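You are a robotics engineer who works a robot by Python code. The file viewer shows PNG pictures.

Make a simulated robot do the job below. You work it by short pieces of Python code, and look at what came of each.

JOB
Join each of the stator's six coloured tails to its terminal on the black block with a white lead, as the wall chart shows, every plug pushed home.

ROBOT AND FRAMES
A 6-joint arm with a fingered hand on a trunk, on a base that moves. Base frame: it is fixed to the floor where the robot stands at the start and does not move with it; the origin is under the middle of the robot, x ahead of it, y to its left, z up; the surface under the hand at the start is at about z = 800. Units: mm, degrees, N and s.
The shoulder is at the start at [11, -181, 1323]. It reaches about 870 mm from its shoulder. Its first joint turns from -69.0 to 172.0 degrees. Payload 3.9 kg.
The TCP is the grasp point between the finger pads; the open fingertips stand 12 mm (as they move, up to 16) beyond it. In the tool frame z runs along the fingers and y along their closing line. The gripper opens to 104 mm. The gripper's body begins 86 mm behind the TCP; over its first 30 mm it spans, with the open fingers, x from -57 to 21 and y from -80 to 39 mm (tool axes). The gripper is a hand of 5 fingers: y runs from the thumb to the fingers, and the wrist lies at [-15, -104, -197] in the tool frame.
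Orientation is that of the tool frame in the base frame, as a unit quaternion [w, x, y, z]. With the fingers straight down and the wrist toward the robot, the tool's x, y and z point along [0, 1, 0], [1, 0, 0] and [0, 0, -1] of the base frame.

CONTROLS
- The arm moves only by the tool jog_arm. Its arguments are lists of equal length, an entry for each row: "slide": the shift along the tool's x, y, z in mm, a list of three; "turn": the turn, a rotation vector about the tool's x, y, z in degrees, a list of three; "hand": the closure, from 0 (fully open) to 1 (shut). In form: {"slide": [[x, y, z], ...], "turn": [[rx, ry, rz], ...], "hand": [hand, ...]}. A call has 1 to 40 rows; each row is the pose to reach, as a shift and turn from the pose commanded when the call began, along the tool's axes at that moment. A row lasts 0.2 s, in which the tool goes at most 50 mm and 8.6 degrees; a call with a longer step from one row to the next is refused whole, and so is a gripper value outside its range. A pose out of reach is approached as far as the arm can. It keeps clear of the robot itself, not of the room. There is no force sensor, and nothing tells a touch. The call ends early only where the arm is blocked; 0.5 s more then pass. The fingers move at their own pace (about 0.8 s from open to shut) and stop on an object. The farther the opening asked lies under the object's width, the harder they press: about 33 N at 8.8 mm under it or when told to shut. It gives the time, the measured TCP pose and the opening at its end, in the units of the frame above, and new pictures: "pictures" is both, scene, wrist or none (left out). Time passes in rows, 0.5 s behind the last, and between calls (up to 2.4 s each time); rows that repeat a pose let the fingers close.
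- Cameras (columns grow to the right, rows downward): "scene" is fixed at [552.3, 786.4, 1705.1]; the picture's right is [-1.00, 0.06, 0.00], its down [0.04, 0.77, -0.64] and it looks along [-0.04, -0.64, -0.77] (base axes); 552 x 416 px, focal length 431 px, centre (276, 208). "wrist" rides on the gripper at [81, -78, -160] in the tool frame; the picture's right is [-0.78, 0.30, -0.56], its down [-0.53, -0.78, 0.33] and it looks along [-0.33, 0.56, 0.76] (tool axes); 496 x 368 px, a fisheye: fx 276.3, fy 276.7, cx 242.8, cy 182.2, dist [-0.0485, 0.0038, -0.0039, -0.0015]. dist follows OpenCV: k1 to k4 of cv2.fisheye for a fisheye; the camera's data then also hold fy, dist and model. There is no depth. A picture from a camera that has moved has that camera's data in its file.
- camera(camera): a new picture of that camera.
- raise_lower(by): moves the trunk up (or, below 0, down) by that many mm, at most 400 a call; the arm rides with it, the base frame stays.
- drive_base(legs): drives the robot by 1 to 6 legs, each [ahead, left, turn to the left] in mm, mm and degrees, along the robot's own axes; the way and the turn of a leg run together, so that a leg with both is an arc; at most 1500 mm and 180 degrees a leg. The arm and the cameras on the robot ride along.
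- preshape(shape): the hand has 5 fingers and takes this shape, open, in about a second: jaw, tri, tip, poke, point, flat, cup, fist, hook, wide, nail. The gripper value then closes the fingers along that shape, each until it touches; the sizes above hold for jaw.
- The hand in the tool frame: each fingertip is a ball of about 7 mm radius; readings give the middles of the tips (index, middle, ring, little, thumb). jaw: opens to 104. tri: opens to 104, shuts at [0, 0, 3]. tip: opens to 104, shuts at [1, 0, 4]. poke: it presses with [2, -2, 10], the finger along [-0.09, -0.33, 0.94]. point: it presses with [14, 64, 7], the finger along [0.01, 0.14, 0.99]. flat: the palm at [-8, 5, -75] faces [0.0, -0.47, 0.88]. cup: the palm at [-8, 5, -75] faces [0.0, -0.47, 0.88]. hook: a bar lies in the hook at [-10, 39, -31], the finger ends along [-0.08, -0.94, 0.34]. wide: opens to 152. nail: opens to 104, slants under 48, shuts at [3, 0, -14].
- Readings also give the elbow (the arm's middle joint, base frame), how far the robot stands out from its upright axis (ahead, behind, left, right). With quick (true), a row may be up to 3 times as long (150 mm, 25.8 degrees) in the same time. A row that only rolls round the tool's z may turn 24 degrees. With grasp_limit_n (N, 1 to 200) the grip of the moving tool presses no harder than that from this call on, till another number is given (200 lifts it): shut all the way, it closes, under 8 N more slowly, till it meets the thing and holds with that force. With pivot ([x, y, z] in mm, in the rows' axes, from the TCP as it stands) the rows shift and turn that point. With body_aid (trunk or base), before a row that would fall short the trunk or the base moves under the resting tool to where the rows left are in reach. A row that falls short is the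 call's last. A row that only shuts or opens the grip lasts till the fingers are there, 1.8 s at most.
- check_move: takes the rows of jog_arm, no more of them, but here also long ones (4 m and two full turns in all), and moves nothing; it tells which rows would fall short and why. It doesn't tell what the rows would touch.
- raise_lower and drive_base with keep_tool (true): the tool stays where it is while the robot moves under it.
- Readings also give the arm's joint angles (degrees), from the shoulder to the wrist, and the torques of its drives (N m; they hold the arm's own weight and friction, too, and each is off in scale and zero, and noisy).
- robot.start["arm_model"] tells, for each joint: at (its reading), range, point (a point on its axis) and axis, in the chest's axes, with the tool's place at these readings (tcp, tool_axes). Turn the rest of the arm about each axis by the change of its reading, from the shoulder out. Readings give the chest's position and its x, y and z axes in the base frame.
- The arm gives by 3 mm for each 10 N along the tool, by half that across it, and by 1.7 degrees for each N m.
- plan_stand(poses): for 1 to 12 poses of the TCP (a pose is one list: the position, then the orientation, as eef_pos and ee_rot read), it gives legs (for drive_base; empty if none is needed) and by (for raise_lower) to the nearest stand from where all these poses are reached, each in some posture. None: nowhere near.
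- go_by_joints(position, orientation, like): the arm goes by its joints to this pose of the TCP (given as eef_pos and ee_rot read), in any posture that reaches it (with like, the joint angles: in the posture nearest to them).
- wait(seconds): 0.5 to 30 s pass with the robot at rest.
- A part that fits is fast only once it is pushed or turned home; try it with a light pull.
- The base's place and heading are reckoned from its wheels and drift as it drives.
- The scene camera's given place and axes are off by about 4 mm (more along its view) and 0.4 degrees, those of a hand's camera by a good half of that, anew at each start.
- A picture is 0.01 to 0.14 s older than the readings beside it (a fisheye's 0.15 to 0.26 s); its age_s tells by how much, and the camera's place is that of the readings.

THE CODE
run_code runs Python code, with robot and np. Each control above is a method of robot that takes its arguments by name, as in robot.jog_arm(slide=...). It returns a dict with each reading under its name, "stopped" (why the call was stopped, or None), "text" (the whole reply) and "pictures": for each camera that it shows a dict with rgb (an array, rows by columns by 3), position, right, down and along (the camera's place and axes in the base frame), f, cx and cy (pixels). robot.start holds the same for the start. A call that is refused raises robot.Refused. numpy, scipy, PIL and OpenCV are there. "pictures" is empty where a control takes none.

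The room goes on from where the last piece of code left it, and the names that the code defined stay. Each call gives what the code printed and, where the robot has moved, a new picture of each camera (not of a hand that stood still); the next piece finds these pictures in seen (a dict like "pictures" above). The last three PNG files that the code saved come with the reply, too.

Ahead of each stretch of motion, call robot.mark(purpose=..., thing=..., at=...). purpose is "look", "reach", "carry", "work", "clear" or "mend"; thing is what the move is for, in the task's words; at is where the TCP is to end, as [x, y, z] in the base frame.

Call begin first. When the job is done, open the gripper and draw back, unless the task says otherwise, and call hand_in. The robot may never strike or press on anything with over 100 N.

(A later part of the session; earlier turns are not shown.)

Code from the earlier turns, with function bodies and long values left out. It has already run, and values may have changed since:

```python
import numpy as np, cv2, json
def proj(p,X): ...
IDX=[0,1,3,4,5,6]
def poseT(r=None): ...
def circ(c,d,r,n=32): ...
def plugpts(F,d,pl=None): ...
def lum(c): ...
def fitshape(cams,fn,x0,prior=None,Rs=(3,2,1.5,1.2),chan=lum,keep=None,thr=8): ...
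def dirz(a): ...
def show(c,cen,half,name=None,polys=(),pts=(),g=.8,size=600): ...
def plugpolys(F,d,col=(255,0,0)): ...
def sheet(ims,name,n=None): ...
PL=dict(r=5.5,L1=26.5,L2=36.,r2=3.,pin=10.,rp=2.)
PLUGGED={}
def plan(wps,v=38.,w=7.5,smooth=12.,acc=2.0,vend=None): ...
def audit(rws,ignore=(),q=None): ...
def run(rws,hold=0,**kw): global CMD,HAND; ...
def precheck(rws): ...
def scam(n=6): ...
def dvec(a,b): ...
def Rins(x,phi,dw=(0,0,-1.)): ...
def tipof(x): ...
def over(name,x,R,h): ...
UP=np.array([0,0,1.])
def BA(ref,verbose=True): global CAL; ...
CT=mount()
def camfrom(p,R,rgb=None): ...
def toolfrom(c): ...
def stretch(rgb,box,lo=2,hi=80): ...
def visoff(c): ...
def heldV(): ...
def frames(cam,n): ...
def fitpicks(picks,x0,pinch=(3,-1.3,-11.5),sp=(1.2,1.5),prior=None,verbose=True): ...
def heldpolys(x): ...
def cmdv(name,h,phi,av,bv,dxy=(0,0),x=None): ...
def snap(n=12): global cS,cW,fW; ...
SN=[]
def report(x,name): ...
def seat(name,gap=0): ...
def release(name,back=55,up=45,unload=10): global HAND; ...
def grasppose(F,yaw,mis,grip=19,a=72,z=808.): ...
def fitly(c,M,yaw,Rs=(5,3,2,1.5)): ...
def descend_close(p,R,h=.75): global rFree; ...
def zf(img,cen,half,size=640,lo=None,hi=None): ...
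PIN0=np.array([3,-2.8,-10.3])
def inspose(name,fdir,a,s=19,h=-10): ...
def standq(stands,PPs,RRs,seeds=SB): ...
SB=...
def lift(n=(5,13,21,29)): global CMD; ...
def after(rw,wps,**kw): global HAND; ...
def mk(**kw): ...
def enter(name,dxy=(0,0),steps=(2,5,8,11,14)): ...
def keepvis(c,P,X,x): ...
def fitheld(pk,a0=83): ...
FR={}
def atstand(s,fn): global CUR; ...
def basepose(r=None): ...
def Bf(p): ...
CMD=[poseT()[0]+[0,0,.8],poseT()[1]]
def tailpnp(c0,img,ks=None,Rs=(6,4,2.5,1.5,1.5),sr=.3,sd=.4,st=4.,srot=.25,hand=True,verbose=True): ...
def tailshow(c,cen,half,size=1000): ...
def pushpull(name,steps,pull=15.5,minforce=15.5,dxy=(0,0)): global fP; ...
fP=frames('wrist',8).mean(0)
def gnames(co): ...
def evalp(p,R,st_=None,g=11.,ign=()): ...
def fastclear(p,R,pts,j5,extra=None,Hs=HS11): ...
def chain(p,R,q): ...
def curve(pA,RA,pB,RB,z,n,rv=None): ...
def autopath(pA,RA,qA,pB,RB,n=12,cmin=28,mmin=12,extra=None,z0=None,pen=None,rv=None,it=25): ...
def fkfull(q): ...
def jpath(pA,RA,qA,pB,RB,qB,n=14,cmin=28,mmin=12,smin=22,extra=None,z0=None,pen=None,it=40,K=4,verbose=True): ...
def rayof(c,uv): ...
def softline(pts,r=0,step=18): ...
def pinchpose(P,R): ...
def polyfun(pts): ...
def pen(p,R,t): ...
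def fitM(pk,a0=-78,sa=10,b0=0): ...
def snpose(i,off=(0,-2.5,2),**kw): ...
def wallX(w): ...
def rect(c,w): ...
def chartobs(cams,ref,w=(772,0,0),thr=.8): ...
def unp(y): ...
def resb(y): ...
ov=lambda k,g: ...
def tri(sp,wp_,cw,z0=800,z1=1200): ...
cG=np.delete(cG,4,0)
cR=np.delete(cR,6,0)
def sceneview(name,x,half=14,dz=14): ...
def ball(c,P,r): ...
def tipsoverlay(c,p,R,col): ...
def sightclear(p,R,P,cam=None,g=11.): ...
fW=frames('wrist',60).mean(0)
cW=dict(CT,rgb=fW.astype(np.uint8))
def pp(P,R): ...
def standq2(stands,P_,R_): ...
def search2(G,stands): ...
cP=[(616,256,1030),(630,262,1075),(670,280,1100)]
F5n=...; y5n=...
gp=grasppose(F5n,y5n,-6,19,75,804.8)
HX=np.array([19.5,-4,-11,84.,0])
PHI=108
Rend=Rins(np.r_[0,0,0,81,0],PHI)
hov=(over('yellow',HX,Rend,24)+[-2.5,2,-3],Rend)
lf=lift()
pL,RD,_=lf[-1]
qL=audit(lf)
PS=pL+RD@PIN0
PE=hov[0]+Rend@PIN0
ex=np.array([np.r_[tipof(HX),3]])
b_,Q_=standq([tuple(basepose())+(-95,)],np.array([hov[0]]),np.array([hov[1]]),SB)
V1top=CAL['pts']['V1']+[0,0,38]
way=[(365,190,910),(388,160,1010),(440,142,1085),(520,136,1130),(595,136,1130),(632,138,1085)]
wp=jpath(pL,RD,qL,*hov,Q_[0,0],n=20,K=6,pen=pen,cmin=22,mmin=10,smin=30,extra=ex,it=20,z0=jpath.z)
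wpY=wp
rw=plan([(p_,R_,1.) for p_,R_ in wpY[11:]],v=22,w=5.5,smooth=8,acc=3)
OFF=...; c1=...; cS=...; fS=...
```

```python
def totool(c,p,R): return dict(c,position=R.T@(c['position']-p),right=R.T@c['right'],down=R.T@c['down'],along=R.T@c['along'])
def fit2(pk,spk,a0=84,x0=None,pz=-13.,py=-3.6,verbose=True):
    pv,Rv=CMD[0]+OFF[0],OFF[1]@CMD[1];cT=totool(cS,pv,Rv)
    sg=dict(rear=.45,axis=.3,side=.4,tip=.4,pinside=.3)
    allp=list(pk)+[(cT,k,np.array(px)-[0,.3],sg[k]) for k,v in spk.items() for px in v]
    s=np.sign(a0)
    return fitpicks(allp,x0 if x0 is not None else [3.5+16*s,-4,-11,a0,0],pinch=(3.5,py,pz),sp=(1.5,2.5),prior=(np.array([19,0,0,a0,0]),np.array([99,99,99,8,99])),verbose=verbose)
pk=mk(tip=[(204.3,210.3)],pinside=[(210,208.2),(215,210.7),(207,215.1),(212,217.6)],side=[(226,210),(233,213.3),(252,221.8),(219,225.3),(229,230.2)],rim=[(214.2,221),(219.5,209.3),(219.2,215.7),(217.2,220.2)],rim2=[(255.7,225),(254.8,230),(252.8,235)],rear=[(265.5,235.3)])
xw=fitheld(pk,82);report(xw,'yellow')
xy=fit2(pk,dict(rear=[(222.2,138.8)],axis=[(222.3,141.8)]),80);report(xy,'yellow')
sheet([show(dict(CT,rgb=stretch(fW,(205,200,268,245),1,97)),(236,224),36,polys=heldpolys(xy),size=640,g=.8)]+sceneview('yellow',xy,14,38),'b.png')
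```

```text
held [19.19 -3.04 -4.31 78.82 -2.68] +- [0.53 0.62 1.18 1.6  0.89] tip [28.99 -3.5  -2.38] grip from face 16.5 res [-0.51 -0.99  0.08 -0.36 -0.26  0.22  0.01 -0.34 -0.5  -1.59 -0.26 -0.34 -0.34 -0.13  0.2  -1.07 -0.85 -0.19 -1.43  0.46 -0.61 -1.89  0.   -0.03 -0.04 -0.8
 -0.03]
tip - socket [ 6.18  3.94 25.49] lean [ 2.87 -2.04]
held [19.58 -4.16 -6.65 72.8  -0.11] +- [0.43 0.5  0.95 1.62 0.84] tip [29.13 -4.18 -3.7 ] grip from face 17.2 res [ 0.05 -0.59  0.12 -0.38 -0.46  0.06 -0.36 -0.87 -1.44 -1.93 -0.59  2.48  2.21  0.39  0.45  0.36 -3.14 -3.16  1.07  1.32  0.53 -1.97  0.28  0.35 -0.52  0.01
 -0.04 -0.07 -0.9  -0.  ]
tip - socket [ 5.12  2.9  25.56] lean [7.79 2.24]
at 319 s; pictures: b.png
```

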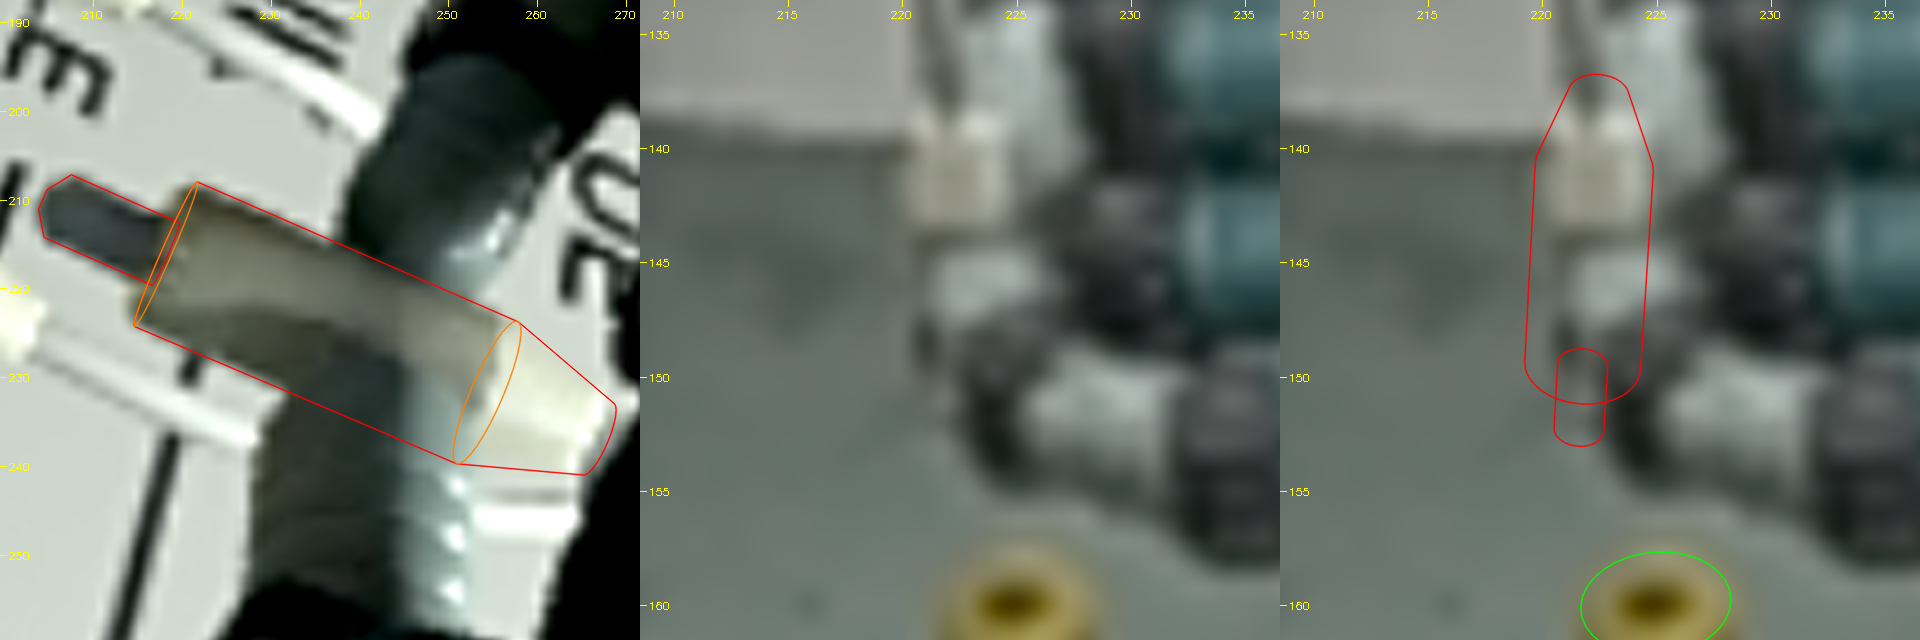

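```python
def seatdims(c,name):
    P=CAL['pts'][name];side=np.cross(UP,P-c['position']);side/=np.linalg.norm(side)
    def fn(x):
        d=np.array([0,0,-1.])+np.radians(x[2])*side;d/=np.linalg.norm(d);return plugpts(P+[0,0,x[0]]+x[1]*side,d,dict(PL,r=x[3]))
    x=fitshape([c],fn,[1,0,0,5.8],chan=lum,keep=lambda c,P_,X,x:((X[:,2]>P[2]+8)&(X[:,2]<P[2]+26))*keepvis(c,P_,X,x),Rs=(2.5,2,1.5),thr=6,prior=lambda x:np.array([(x[0]-1)*3]))
    return x,fitshape.rms,fitshape.n
for i in (len(SN)-1,):
    for k in ('red','green'): print(k,seatdims(c1,k))
iP=[i for i,s in enumerate(SN) if abs(s['cmd'][0][0]-626.5)<1 and abs(s['cmd'][0][1]-263.2)<1][0]
cP_=snpose(iP,(-2,-1.4,3.5),Rs=(2.5,1.5,1.5),verbose=False)
for k in ('red','green'): print(k,seatdims(cP_,k))
PL2=dict(PL,r=5.72,L1=25.5,L2=34.8)
def seat2(k,g,s=0): 
    F_=CAL['pts'][k]+[0,0,g];return [(plugpts(F_,-UP,PL2),(255,0,0)),(circ(F_+[0,0,PL2['L1']],UP,PL2['r']),(255,128,0))]
sheet([show(c_,proj(c_,CAL['pts'][k]+[0,0,18]),30,polys=seat2(k,1.7),size=640,g=.8) for c_,k in ((cP_,'green'),(cP_,'red'),(c1,'green'))],'a.png')
```

```text
red (array([ 1.  , -2.48, -8.96,  6.02]), np.float64(0.6057664659906588), [30])
green (array([1.  , 1.76, 7.78, 5.9 ]), np.float64(0.55725538684854), [36])
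  vis-meas [-1.55 -1.02  3.55]
red (array([ 1.  , -1.15, -2.68,  5.86]), np.float64(0.5340057016186545), [36])
green (array([1.  , 1.52, 4.68, 6.09]), np.float64(0.4483124848848936), [43])
at 319 s; pictures: a.png
```

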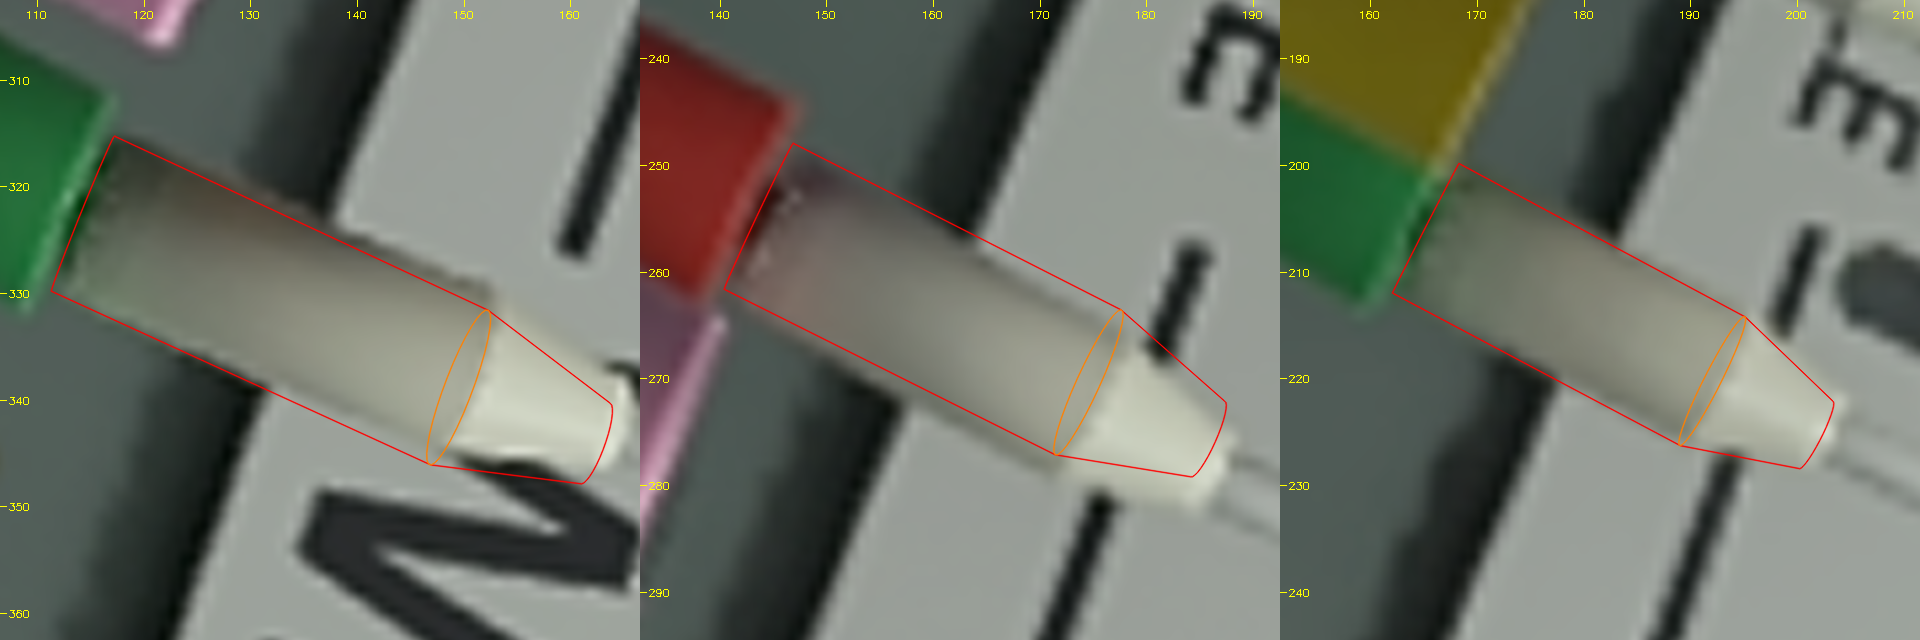

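```python
PL.update(r=5.85,L1=25.6,L2=35.3)
xw=fitheld(pk,82);report(xw,'yellow')
xy=fit2(pk,dict(rear=[(222.2,138.8)],axis=[(222.3,141.8)],side=[(220.5,148)]),80);report(xy,'yellow')
wm=fS[...,0]-fS[...,2]
sheet([show(dict(CT,rgb=stretch(fW,(205,200,268,245),1,97)),(236,224),36,polys=heldpolys(xy),size=640,g=.8)]+[show(dict(cS,rgb=stretch(fS,(216,140,224,156),1,90)),(223,146),11,size=640,g=1),show(dict(cS,rgb=zf(wm,(222,147),6)),(223,146),11,polys=plugpolys(CMD[0]+OFF[0]+OFF[1]@CMD[1]@xy[:3],OFF[1]@CMD[1]@dvec(*xy[3:])),size=640,g=1)],'b.png')
with np.printoptions(linewidth=200):
    print(np.arange(217,227));print(fS[143:157,217:227].mean(2).round().astype(int))
```

```text
held [19.76 -4.01 -6.31 77.98 -2.31] +- [0.47 0.54 1.02 1.63 0.9 ] tip [29.53 -4.41 -4.22] grip from face 16.8 res [-0.4  -0.94 -0.02 -0.46 -0.35  0.14 -0.1  -0.47 -0.67 -1.66 -0.34  0.39  0.35 -0.45 -0.15 -0.35  0.08  0.72 -1.27  0.51  0.28 -0.35  0.01 -0.04 -0.06 -1.01
 -0.02]
tip - socket [ 4.64  2.49 25.25] lean [ 3.56 -1.43]
held [20.85 -5.25 -8.7  78.15 -2.44] +- [0.33 0.38 0.71 1.43 0.83] tip [30.63 -5.68 -6.64] grip from face 17.9 res [-1.12 -1.2  -0.08 -0.53 -0.53 -0.04 -0.41 -0.79 -1.03 -2.05 -0.71 -0.14 -0.19 -0.1   0.19 -1.11 -0.72 -0.07 -0.88  0.65 -0.43 -0.63  0.31 -1.08  0.59 -0.26
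  0.02 -0.05 -0.09 -0.23 -0.02]
tip - socket [ 2.59  0.5  24.55] lean [ 3.44 -1.61]
[217 218 219 220 221 222 223 224 225 226]
[[ 66  67  63  76 103 104 109 110  66  38]
 [ 64  66  66  69  55  58  72  82  70  50]
 [ 57  61  64  71  61 100 119 130 123  72]
 [ 55  62  65  67  72 115 126 132 130  85]
 [ 62  68  69  74  70 108 125  92  72  51]
 [ 72  71  72  75  38  73  58  47  60  52]
 [ 75  75  75  74  37  56  44  41  41  42]
 [ 74  75  75  75  57  59  30  40  32  50]
 [ 74  74  72  68  68  76  27  14  39 111]
 [ 74  74  70  68  69  58  25  13  40  87]
 [ 73  71  72  76  82  82  36  10  23  62]
 [ 73  74  76  77  80  85  61  22  22  36]
 [ 77  77  77  78  78  84  87  60  45  53]
 [ 78  79  79  80  79  83  87  88  92  95]]
at 319 s; pictures: b.png
```

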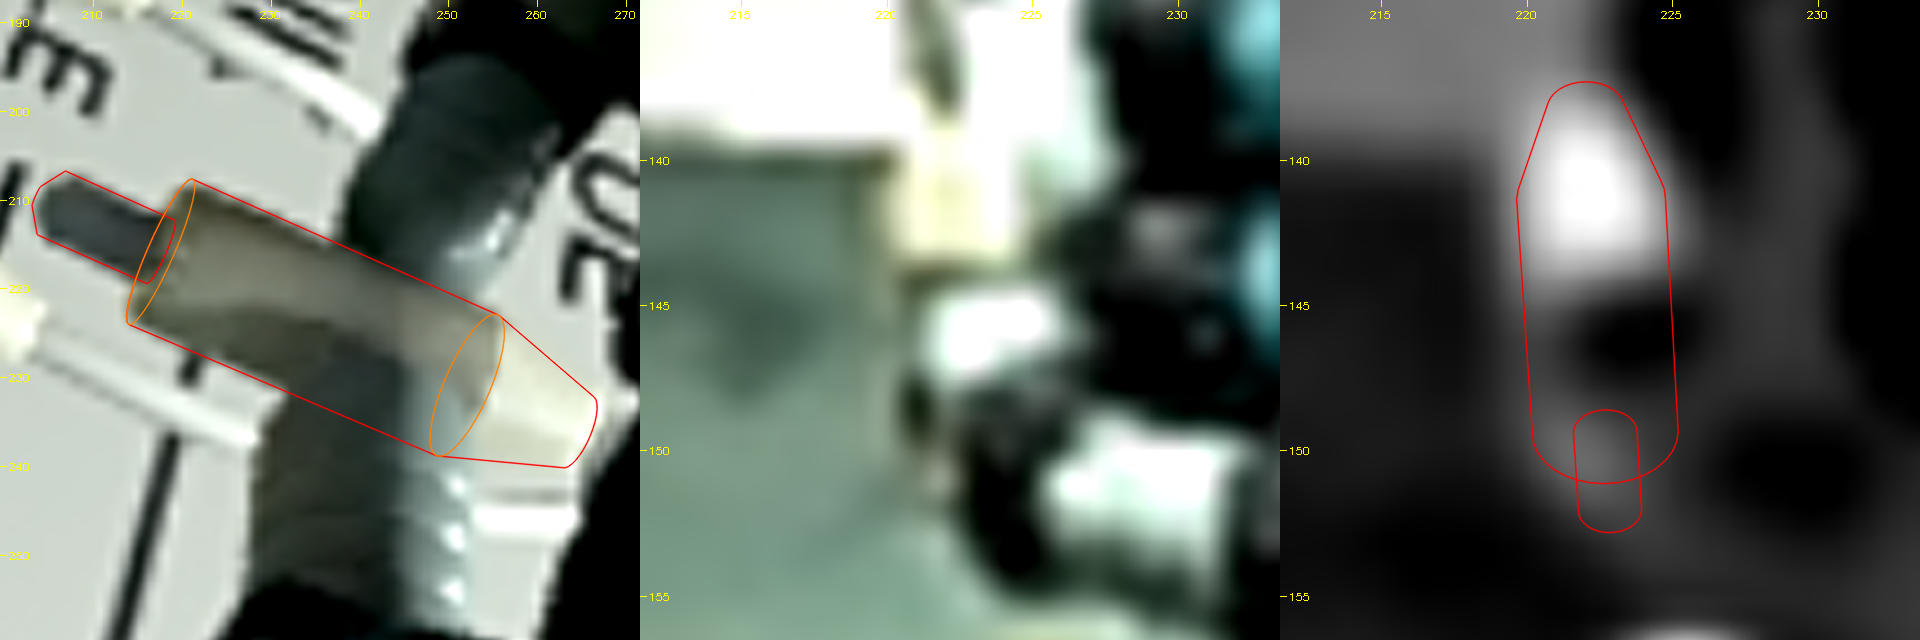

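```python
HX=xy.copy()
p,R=cmdv('yellow',3,PHI,79,-2)
print(evalp(p+OFF[0]-[0,0,16],R,ign=('t_yellow',)))
rw=plan([(p,R,1.)],v=9,w=2.5);audit(rw,ignore=('t_yellow',))
pmA,RmA=poseT();cmdA=CMD[0].copy()
robot.mark(purpose='carry',thing="V1 lead's plug to the yellow tail",at=Bf(p))
r=run(rw,grasp_limit_n=18);rB=CUR
frames('wrist',3);snap(24);fS=frames('scene',40).mean(0);cS=dict(cS,rgb=fS.astype(np.uint8));pm,Rm=poseT()
def bestpnp(p,R,**kw):
    best=None
    for dz in (0,-1.5,1.5,-3):
        c=tailpnp(camfrom(p+[0,0,dz],R,cW['rgb']),fW,Rs=(2.5,2,1.5,1.5),sr=.1,st=2.,verbose=False,**kw);n=len(tailpnp.E)
        if best is None or n>best[0]: best=(n,dz)
        print(dz,n,visoff(c)[0])
    return tailpnp(camfrom(p+[0,0,best[1]],R,cW['rgb']),fW,Rs=(2.5,2,1.5,1.5),sr=.1,st=2.,**kw)
c1=bestpnp(CMD[0]+OFF[0]+(pm-CMD[0])-(pmA-cmdA),OFF[1]@CMD[1]);OFF=visoff(c1);print(OFF[0])
report(HX,'yellow')
def aimview(name): return show(c1,(214,212),30,size=900,g=.7,polys=heldV()+[(circ(CAL['pts'][name]+tailpnp.d[name],UP,7.9),(0,255,0)),(np.array([CAL['pts'][name]+tailpnp.d[name]+[0,0,z] for z in (-10,15)]),(0,255,255))])
sheet([aimview('yellow'),tailshow(c1,(200,180),110,size=900)],'a.png')
sheet(sceneview('yellow',HX,14,20),'b.png')
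```

```text
([21, 18], [22, 51, 76, 104, -36, -137], {'t_pink': (11, 8)})
5 rows; joint margins [91.79 20.11 52.82 62.34 78.24 38.64] end q [  25.79   51.17   77.82  101.66  -36.76 -133.36] | near: {'t_pink': (21.3, 'row4', 's6')}
t 320.2 T [ 625.55  152.84 1015.9 ] gap 4.8 q [  26.4   50.8   78.6   99.2  -36.9 -131.5] stop None
   meas-cmd [2.92 1.01 2.7 ] rot [-0.17 -0.04 -0.07] tips [4.0, 8.0, -13.2] [3.5, -12.7, -15.2] tau [12.81 14.05  6.06  0.13  0.54 -0.04]
0 169 [ 2.08 -0.99  4.39]
-1.5 155 [ 2.27 -0.96  3.5 ]
1.5 170 [ 2.12 -0.94  4.66]
-3 150 [ 2.11 -0.9   2.17]
tails [ 1.02  0.12 -0.93  0.1  -0.19 -0.07] r 7.9 {'purple': (array([0., 0., 0.]), 0), 'red': (array([-0.02,  0.08, -0.03]), 36), 'green': (array([-0.08,  0.13, -0.06]), 19), 'yellow': (array([ 0.11, -0.17, -0.01]), 37), 'pink': (array([-0.19, -0.01,  0.13]), 32), 'blue': (array([ 0.14, -0.04, -0.03]), 33)} rms 0.25 sd [0.56 0.72 0.2 ]
[ 2.12 -0.94  4.66]
tip - socket [ 0.54 -0.07  2.4 ] lean [ 1.14 -0.05]
at 320 s; pictures: scene, wrist, a.png, b.png
```

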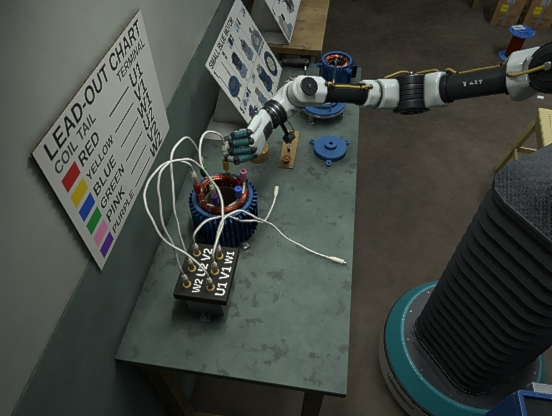

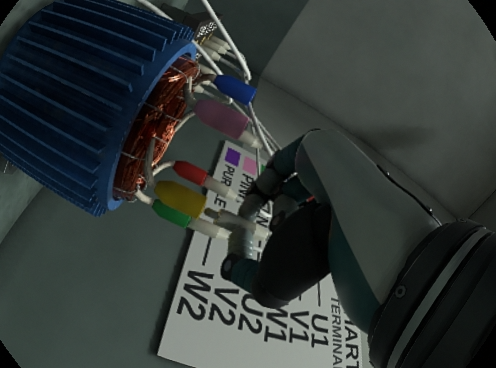

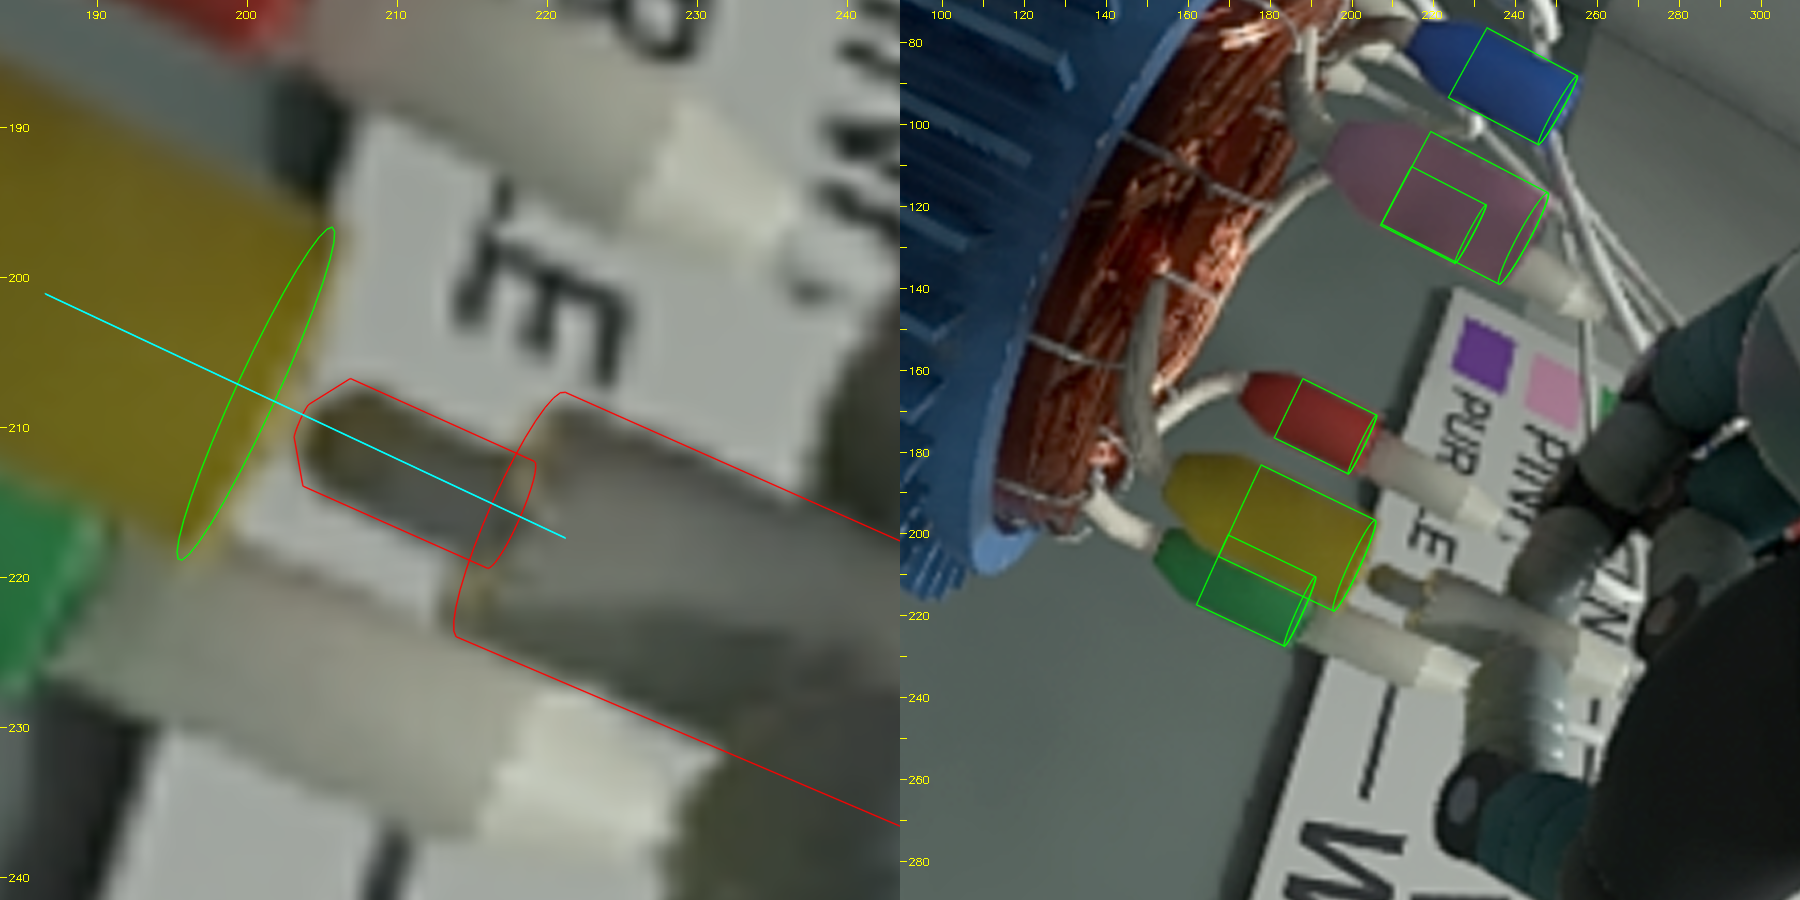

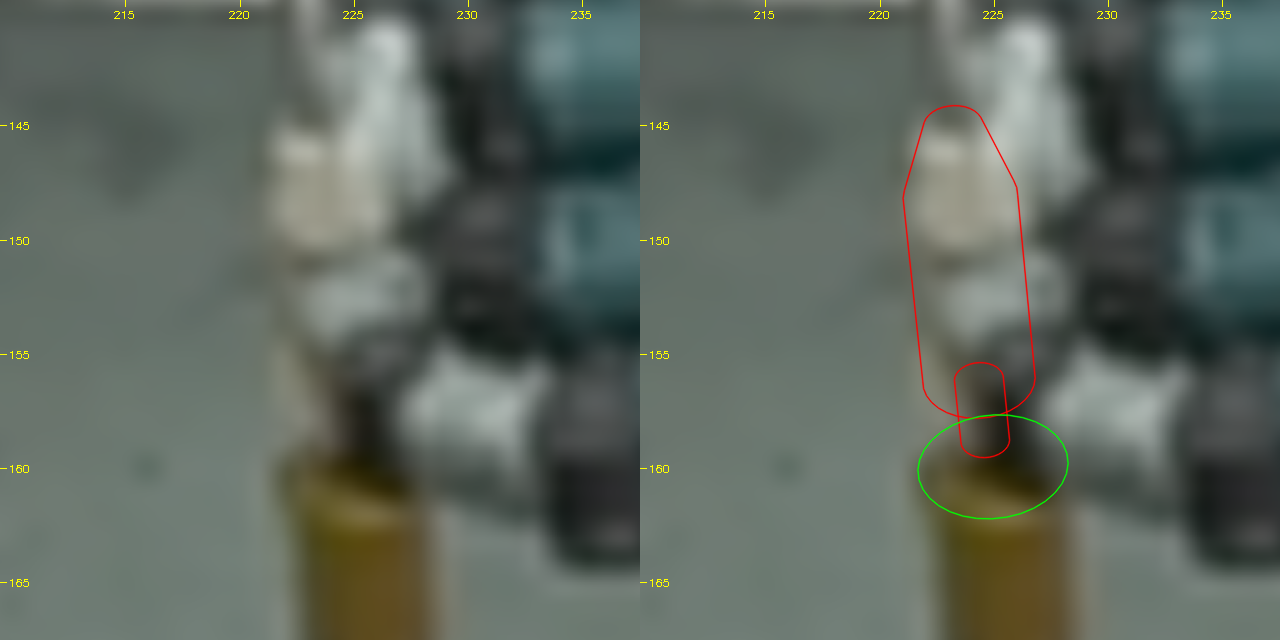

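```python
tv,f=enter('yellow',(-0.8,0.1),(1.5,4.5,8,11,13))
snap(16)
sheet([show(cW,(228,220),40,size=900,g=.7),show(cS,proj(cS,CAL['pts']['yellow']+[0,0,20]),16,polys=seat('yellow',6),size=900,g=.7)],'a.png')
```

```text
t 321.6 T [ 623.7   151.87 1008.3 ] gap 4.3 q [  26.2   50.3   77.5  100.6  -36.7 -133.8] stop None
   meas-cmd [ 1.88 -0.06  8.1 ] rot [ 0.01 -0.42 -0.16] tips [4.0, 8.0, -13.2] [2.8, -11.9, -14.8] tau [ 8.84 10.68  3.23 -0.31 -0.58  0.29]
travel 7.600000000000023 force (7.9, array([-2.44, -1.91,  8.76]))
at 322 s; pictures: scene, wrist, a.png
```

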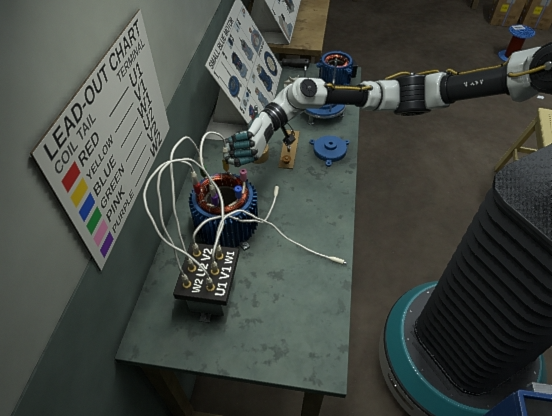

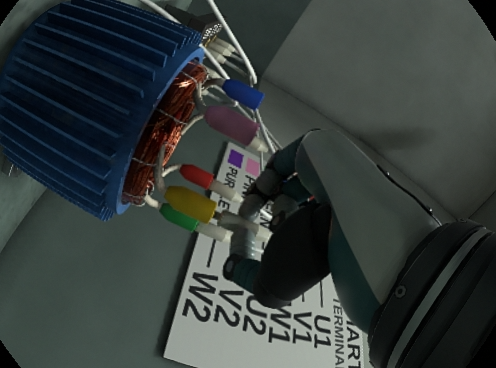

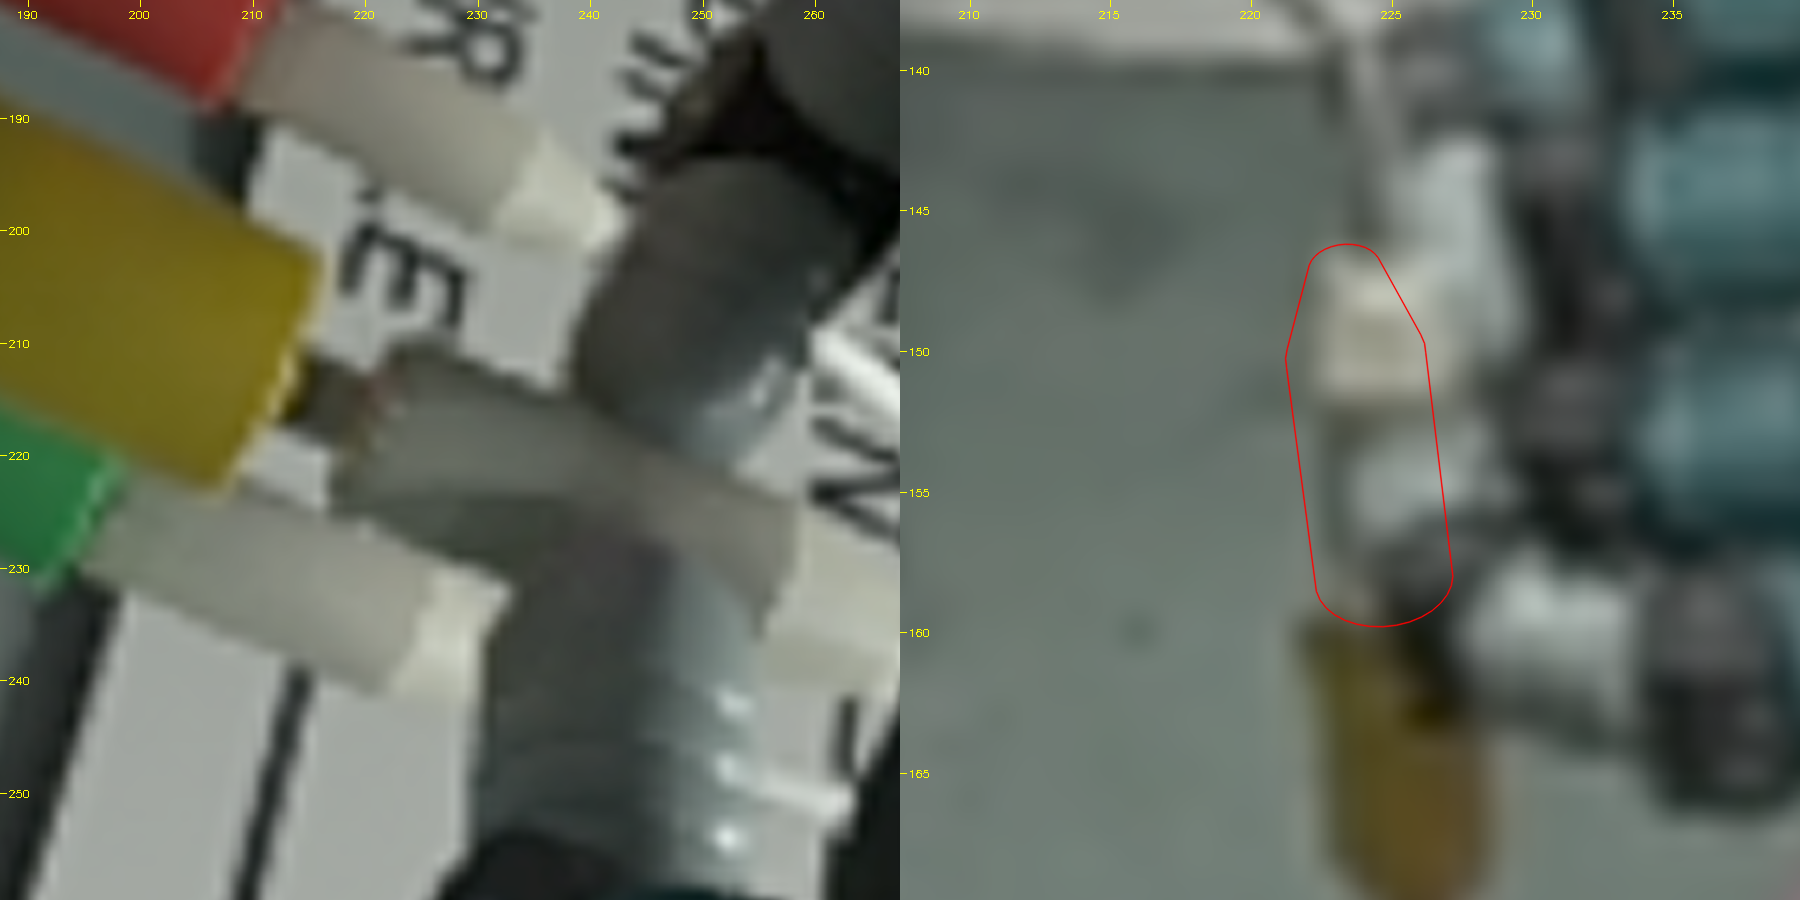

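```python
pushpull('yellow',(2,5,8,11,14,16.5),pull=18,minforce=17.5,dxy=(1.4,0.3))
snap(16)
sheet([show(dict(CT,rgb=fP.astype(np.uint8)),(238,224),36,size=900,g=.7),show(cW,(238,224),36,size=900,g=.7)],'a.png')
```

```text
t 323.1 T [625.82 152.49 999.1 ] gap 3.1 q [  26.8   49.3   75.2  102.2  -37.1 -137.1] stop None
   meas-cmd [ 2.6   0.26 15.4 ] rot [-0.09 -0.7  -0.16] tips [4.0, 8.0, -13.2] [-0.9, -12.0, -15.6] tau [ 0.29  6.56 -1.06 -0.63 -2.23  0.54]
travel 9.199999999999932 force (20.6, array([-1.81, -2.66, 21.31]))
t 324.2 T [ 625.92  154.04 1003.4 ] gap 3.1 q [  26.1   50.1   77.3  100.4  -36.8 -133.8] stop None
   meas-cmd [2.7 1.8 1.7] rot [-0.19  0.03 -0.07] tips [4.0, 8.0, -13.2] [1.7, -12.2, -15.2] tau [16.03 15.36  8.53  0.46  1.18 -0.16]
rose 4.2999999999999545 force (-5.5, array([ 0.93, -0.51, -5.72]))
at 324 s; pictures: scene, wrist, a.png
```

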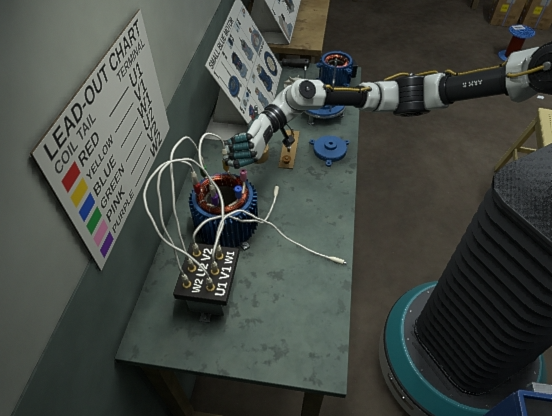

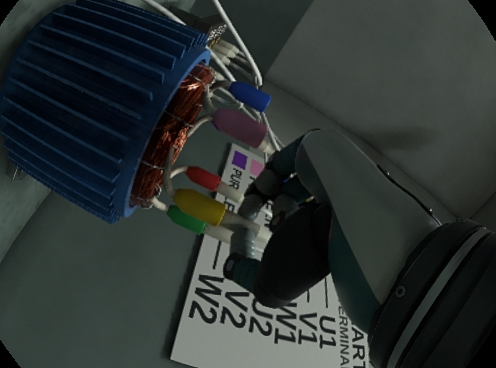

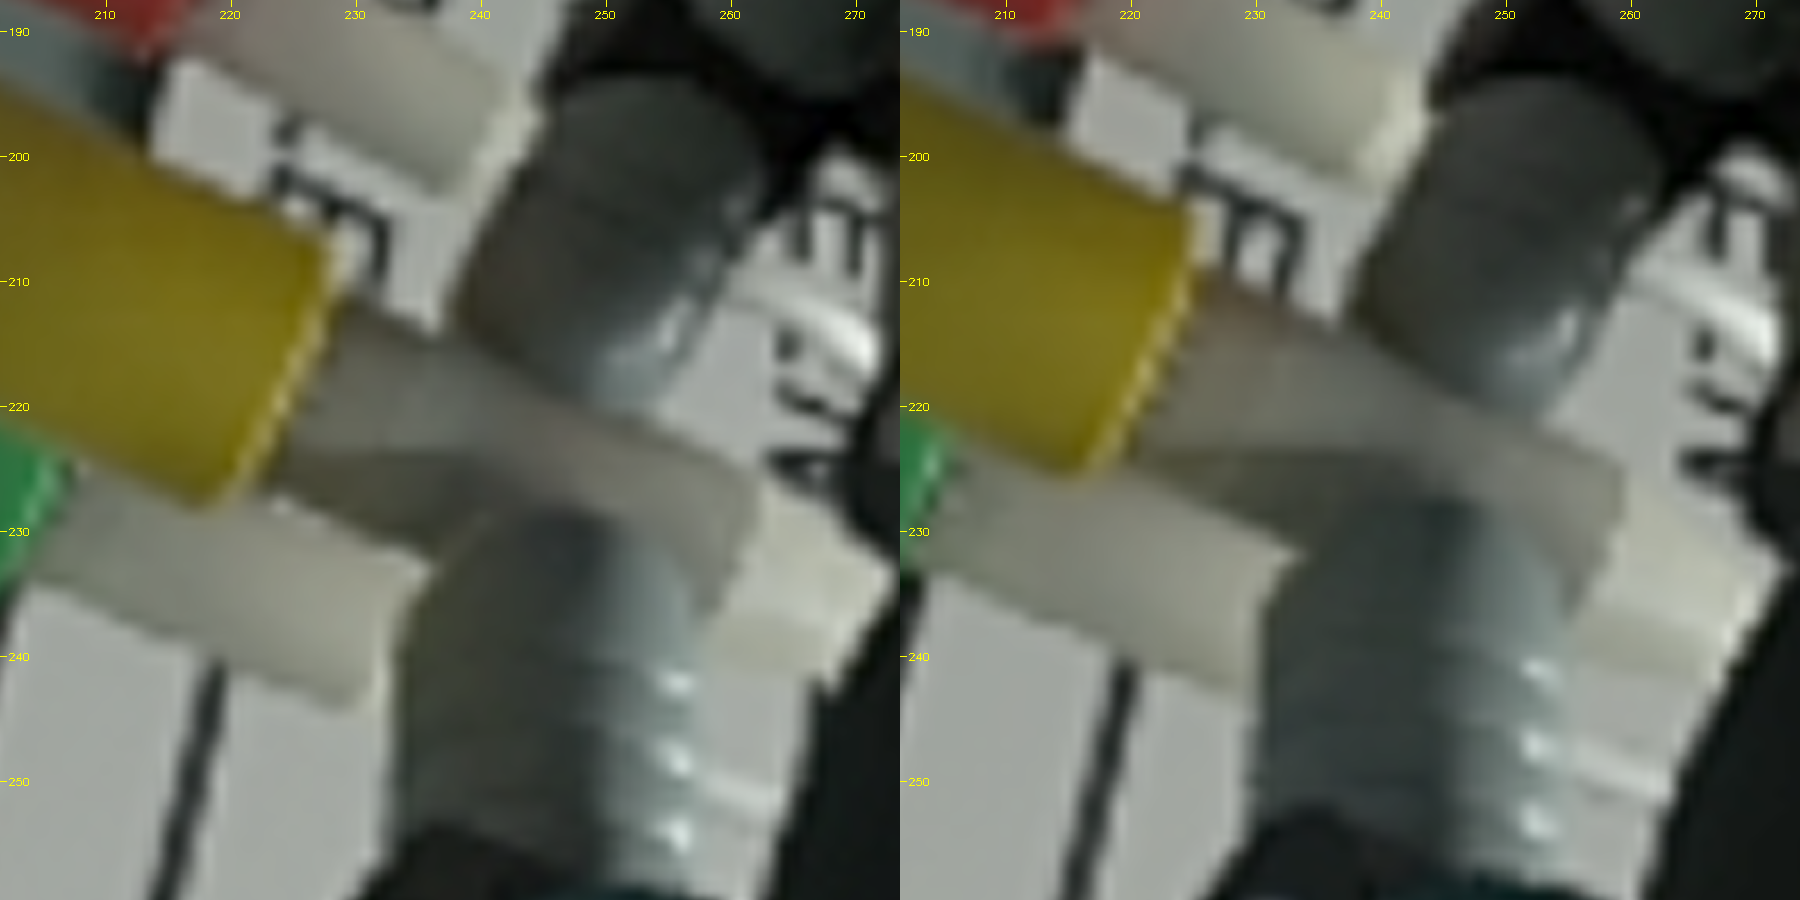

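```python
PLUGGED['yellow']=1
rw0=release('yellow',unload=-2.8,back=45,up=40)
r=run(rw0,grasp_limit_n=15)
snap(20);cS=scam(20);pm,Rm=poseT()
c1=tailpnp(camfrom(pm+[-.8,-2,2],Rm,cW['rgb']),fW,Rs=(4,2.5,1.5,1.5));print(visoff(c1)[0])
sheet([show(c1,proj(c1,CAL['pts'][k]+[0,0,18]),30,polys=seat(k,1.8),size=640,g=.8) for k in ('yellow','red','purple')],'a.png')
sheet([show(cW,(248,184),184,size=900,g=.7),show(cS,(255,205),110,size=900,g=.7)],'b.png')
```

```text
9 rows; joint margins [77.5   8.11 50.86 56.31 78.22 35.95] end q [  11.5    63.89   93.14  107.69  -24.15 -124.63] | near: {'t_pink': (7.0, 'row1', 's8')}
t 327.6 T [ 582.96  138.78 1041.3 ] gap 24.8 q [  12.3   63.2   93.7  104.   -24.7 -121.8] stop None
   meas-cmd [2.39 0.87 2.4 ] rot [-0.23 -0.14 -0.15] tips [2.4, 20.2, -14.4] [2.2, -20.0, -14.9] tau [10.93 14.73  4.31 -0.36  0.55  0.07]
tails [-0.25 -0.66 -0.39  0.51 -0.36 -0.04] r 7.74 {'purple': (array([ 0.02, -0.02, -0.09]), 27), 'red': (array([-0.12,  0.14, -0.02]), 38), 'green': (array([-0.08,  0.1 , -0.09]), 19), 'yellow': (array([ 0.2 , -0.3 ,  0.08]), 31), 'pink': (array([-0.25,  0.19,  0.28]), 27), 'blue': (array([ 0.23, -0.11, -0.15]), 39)} rms 0.27 sd [0.8  0.89 0.26]
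[ 1.24 -1.96  4.23]
at 328 s; pictures: scene, wrist, a.png, b.png
```

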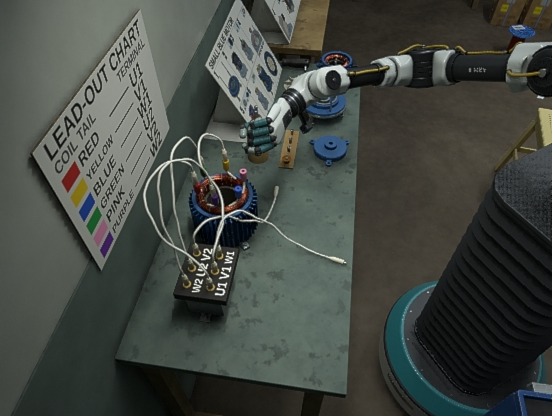

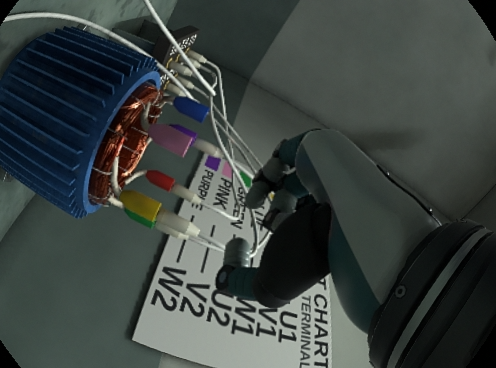

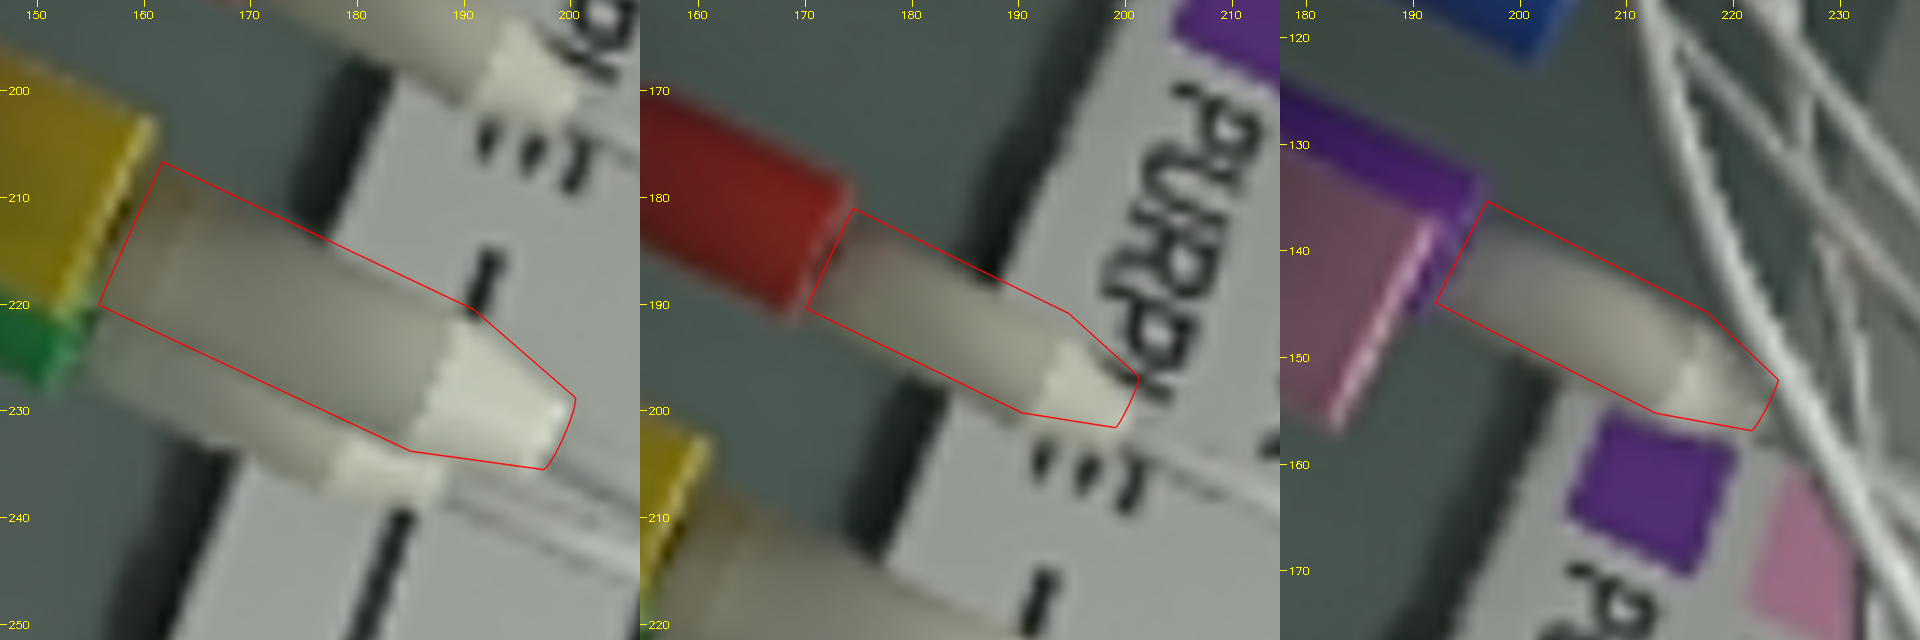

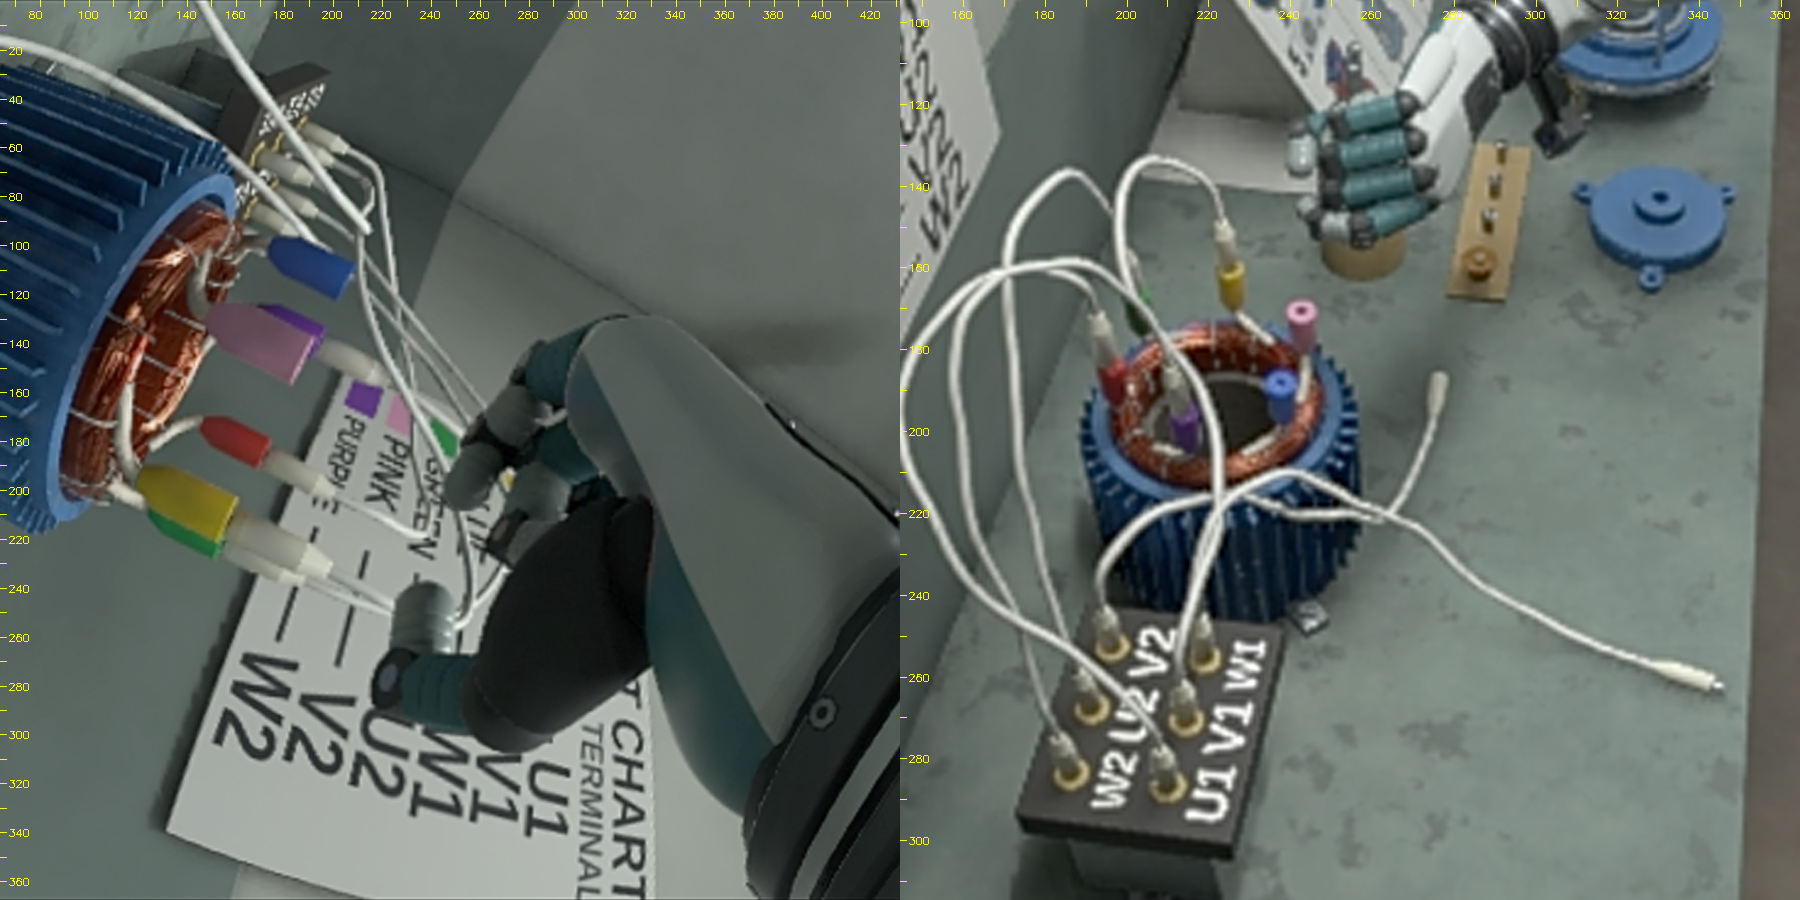

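```python
cY=tri([(222,140),(210,133),(200,140),(199,157),(205,173),(216,186),(221,200),(222,212)],[(213,85),(211,110),(213,130),(222,160),(236,182),(248,205),(256,235),(252,254),(235,255),(200,233)],c1,960,1150);print(cY)
cW1b=tri([(226,214),(240,209.5),(250,213),(262,219.5)],[(148,0),(175,40),(195,70),(212,92),(214,97)],c1,850,1050);print(cW1b)
for k in ('R1','R4'):
    F_,y_=FR[k];FR[k]=fitly(cS,(F_-17*dirz(y_))[:2],y_,Rs=(3,2.5,2,1.5))
F4,y4=FR['R4']
for m_ in (0,10,20): print(m_,evalp(*grasppose(F4,y4,m_,18,75,805),g=24,ign=('table',)))
for fd in (-5,5,15,25): print('Xblue',fd,*evalp(*inspose('blue',fd,81,16),ign=('t_blue',)))
```

```text
[[ 608.  165. 1069.]
 [ 635.  160. 1082.]
 [ 648.  194. 1090.]
 [ 643.  230. 1074.]
 [ 630.  247. 1044.]
 [ 607.  254. 1014.]
 [ 593.  277.  995.]
 [ 586.  302.  985.]]
[[577. 303. 981.]
 [553. 273. 964.]
 [534. 261. 941.]
 [508. 250. 908.]]
lying [502.44  62.79 -91.32] 0.67 [31]
lying [ 320.38  272.09 -190.38] 0.52 [40]
0 ([30, 26], [13, 22, 95, 57, -85, -32], {})
10 ([24, 19], [18, 21, 90, 60, -91, -41], {})
20 ([17, 13], [22, 20, 84, 61, -98, -51], {})
Xblue -5 [32, 35] [18, 22, 94, 11, -30, -73] {'t_pink': (18, 15)}
Xblue 5 [40, 40] [17, 30, 96, 36, -29, -89] {'t_pink': (16, 15)}
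Xblue 15 [34, 32] [17, 38, 95, 64, -31, -108] {'t_pink': (14, 17)}
Xblue 25 [28, 26] [20, 44, 88, 91, -37, -129] {'t_pink': (11, 18)}
at 328 s; pictures: none, as the robot has not moved
```

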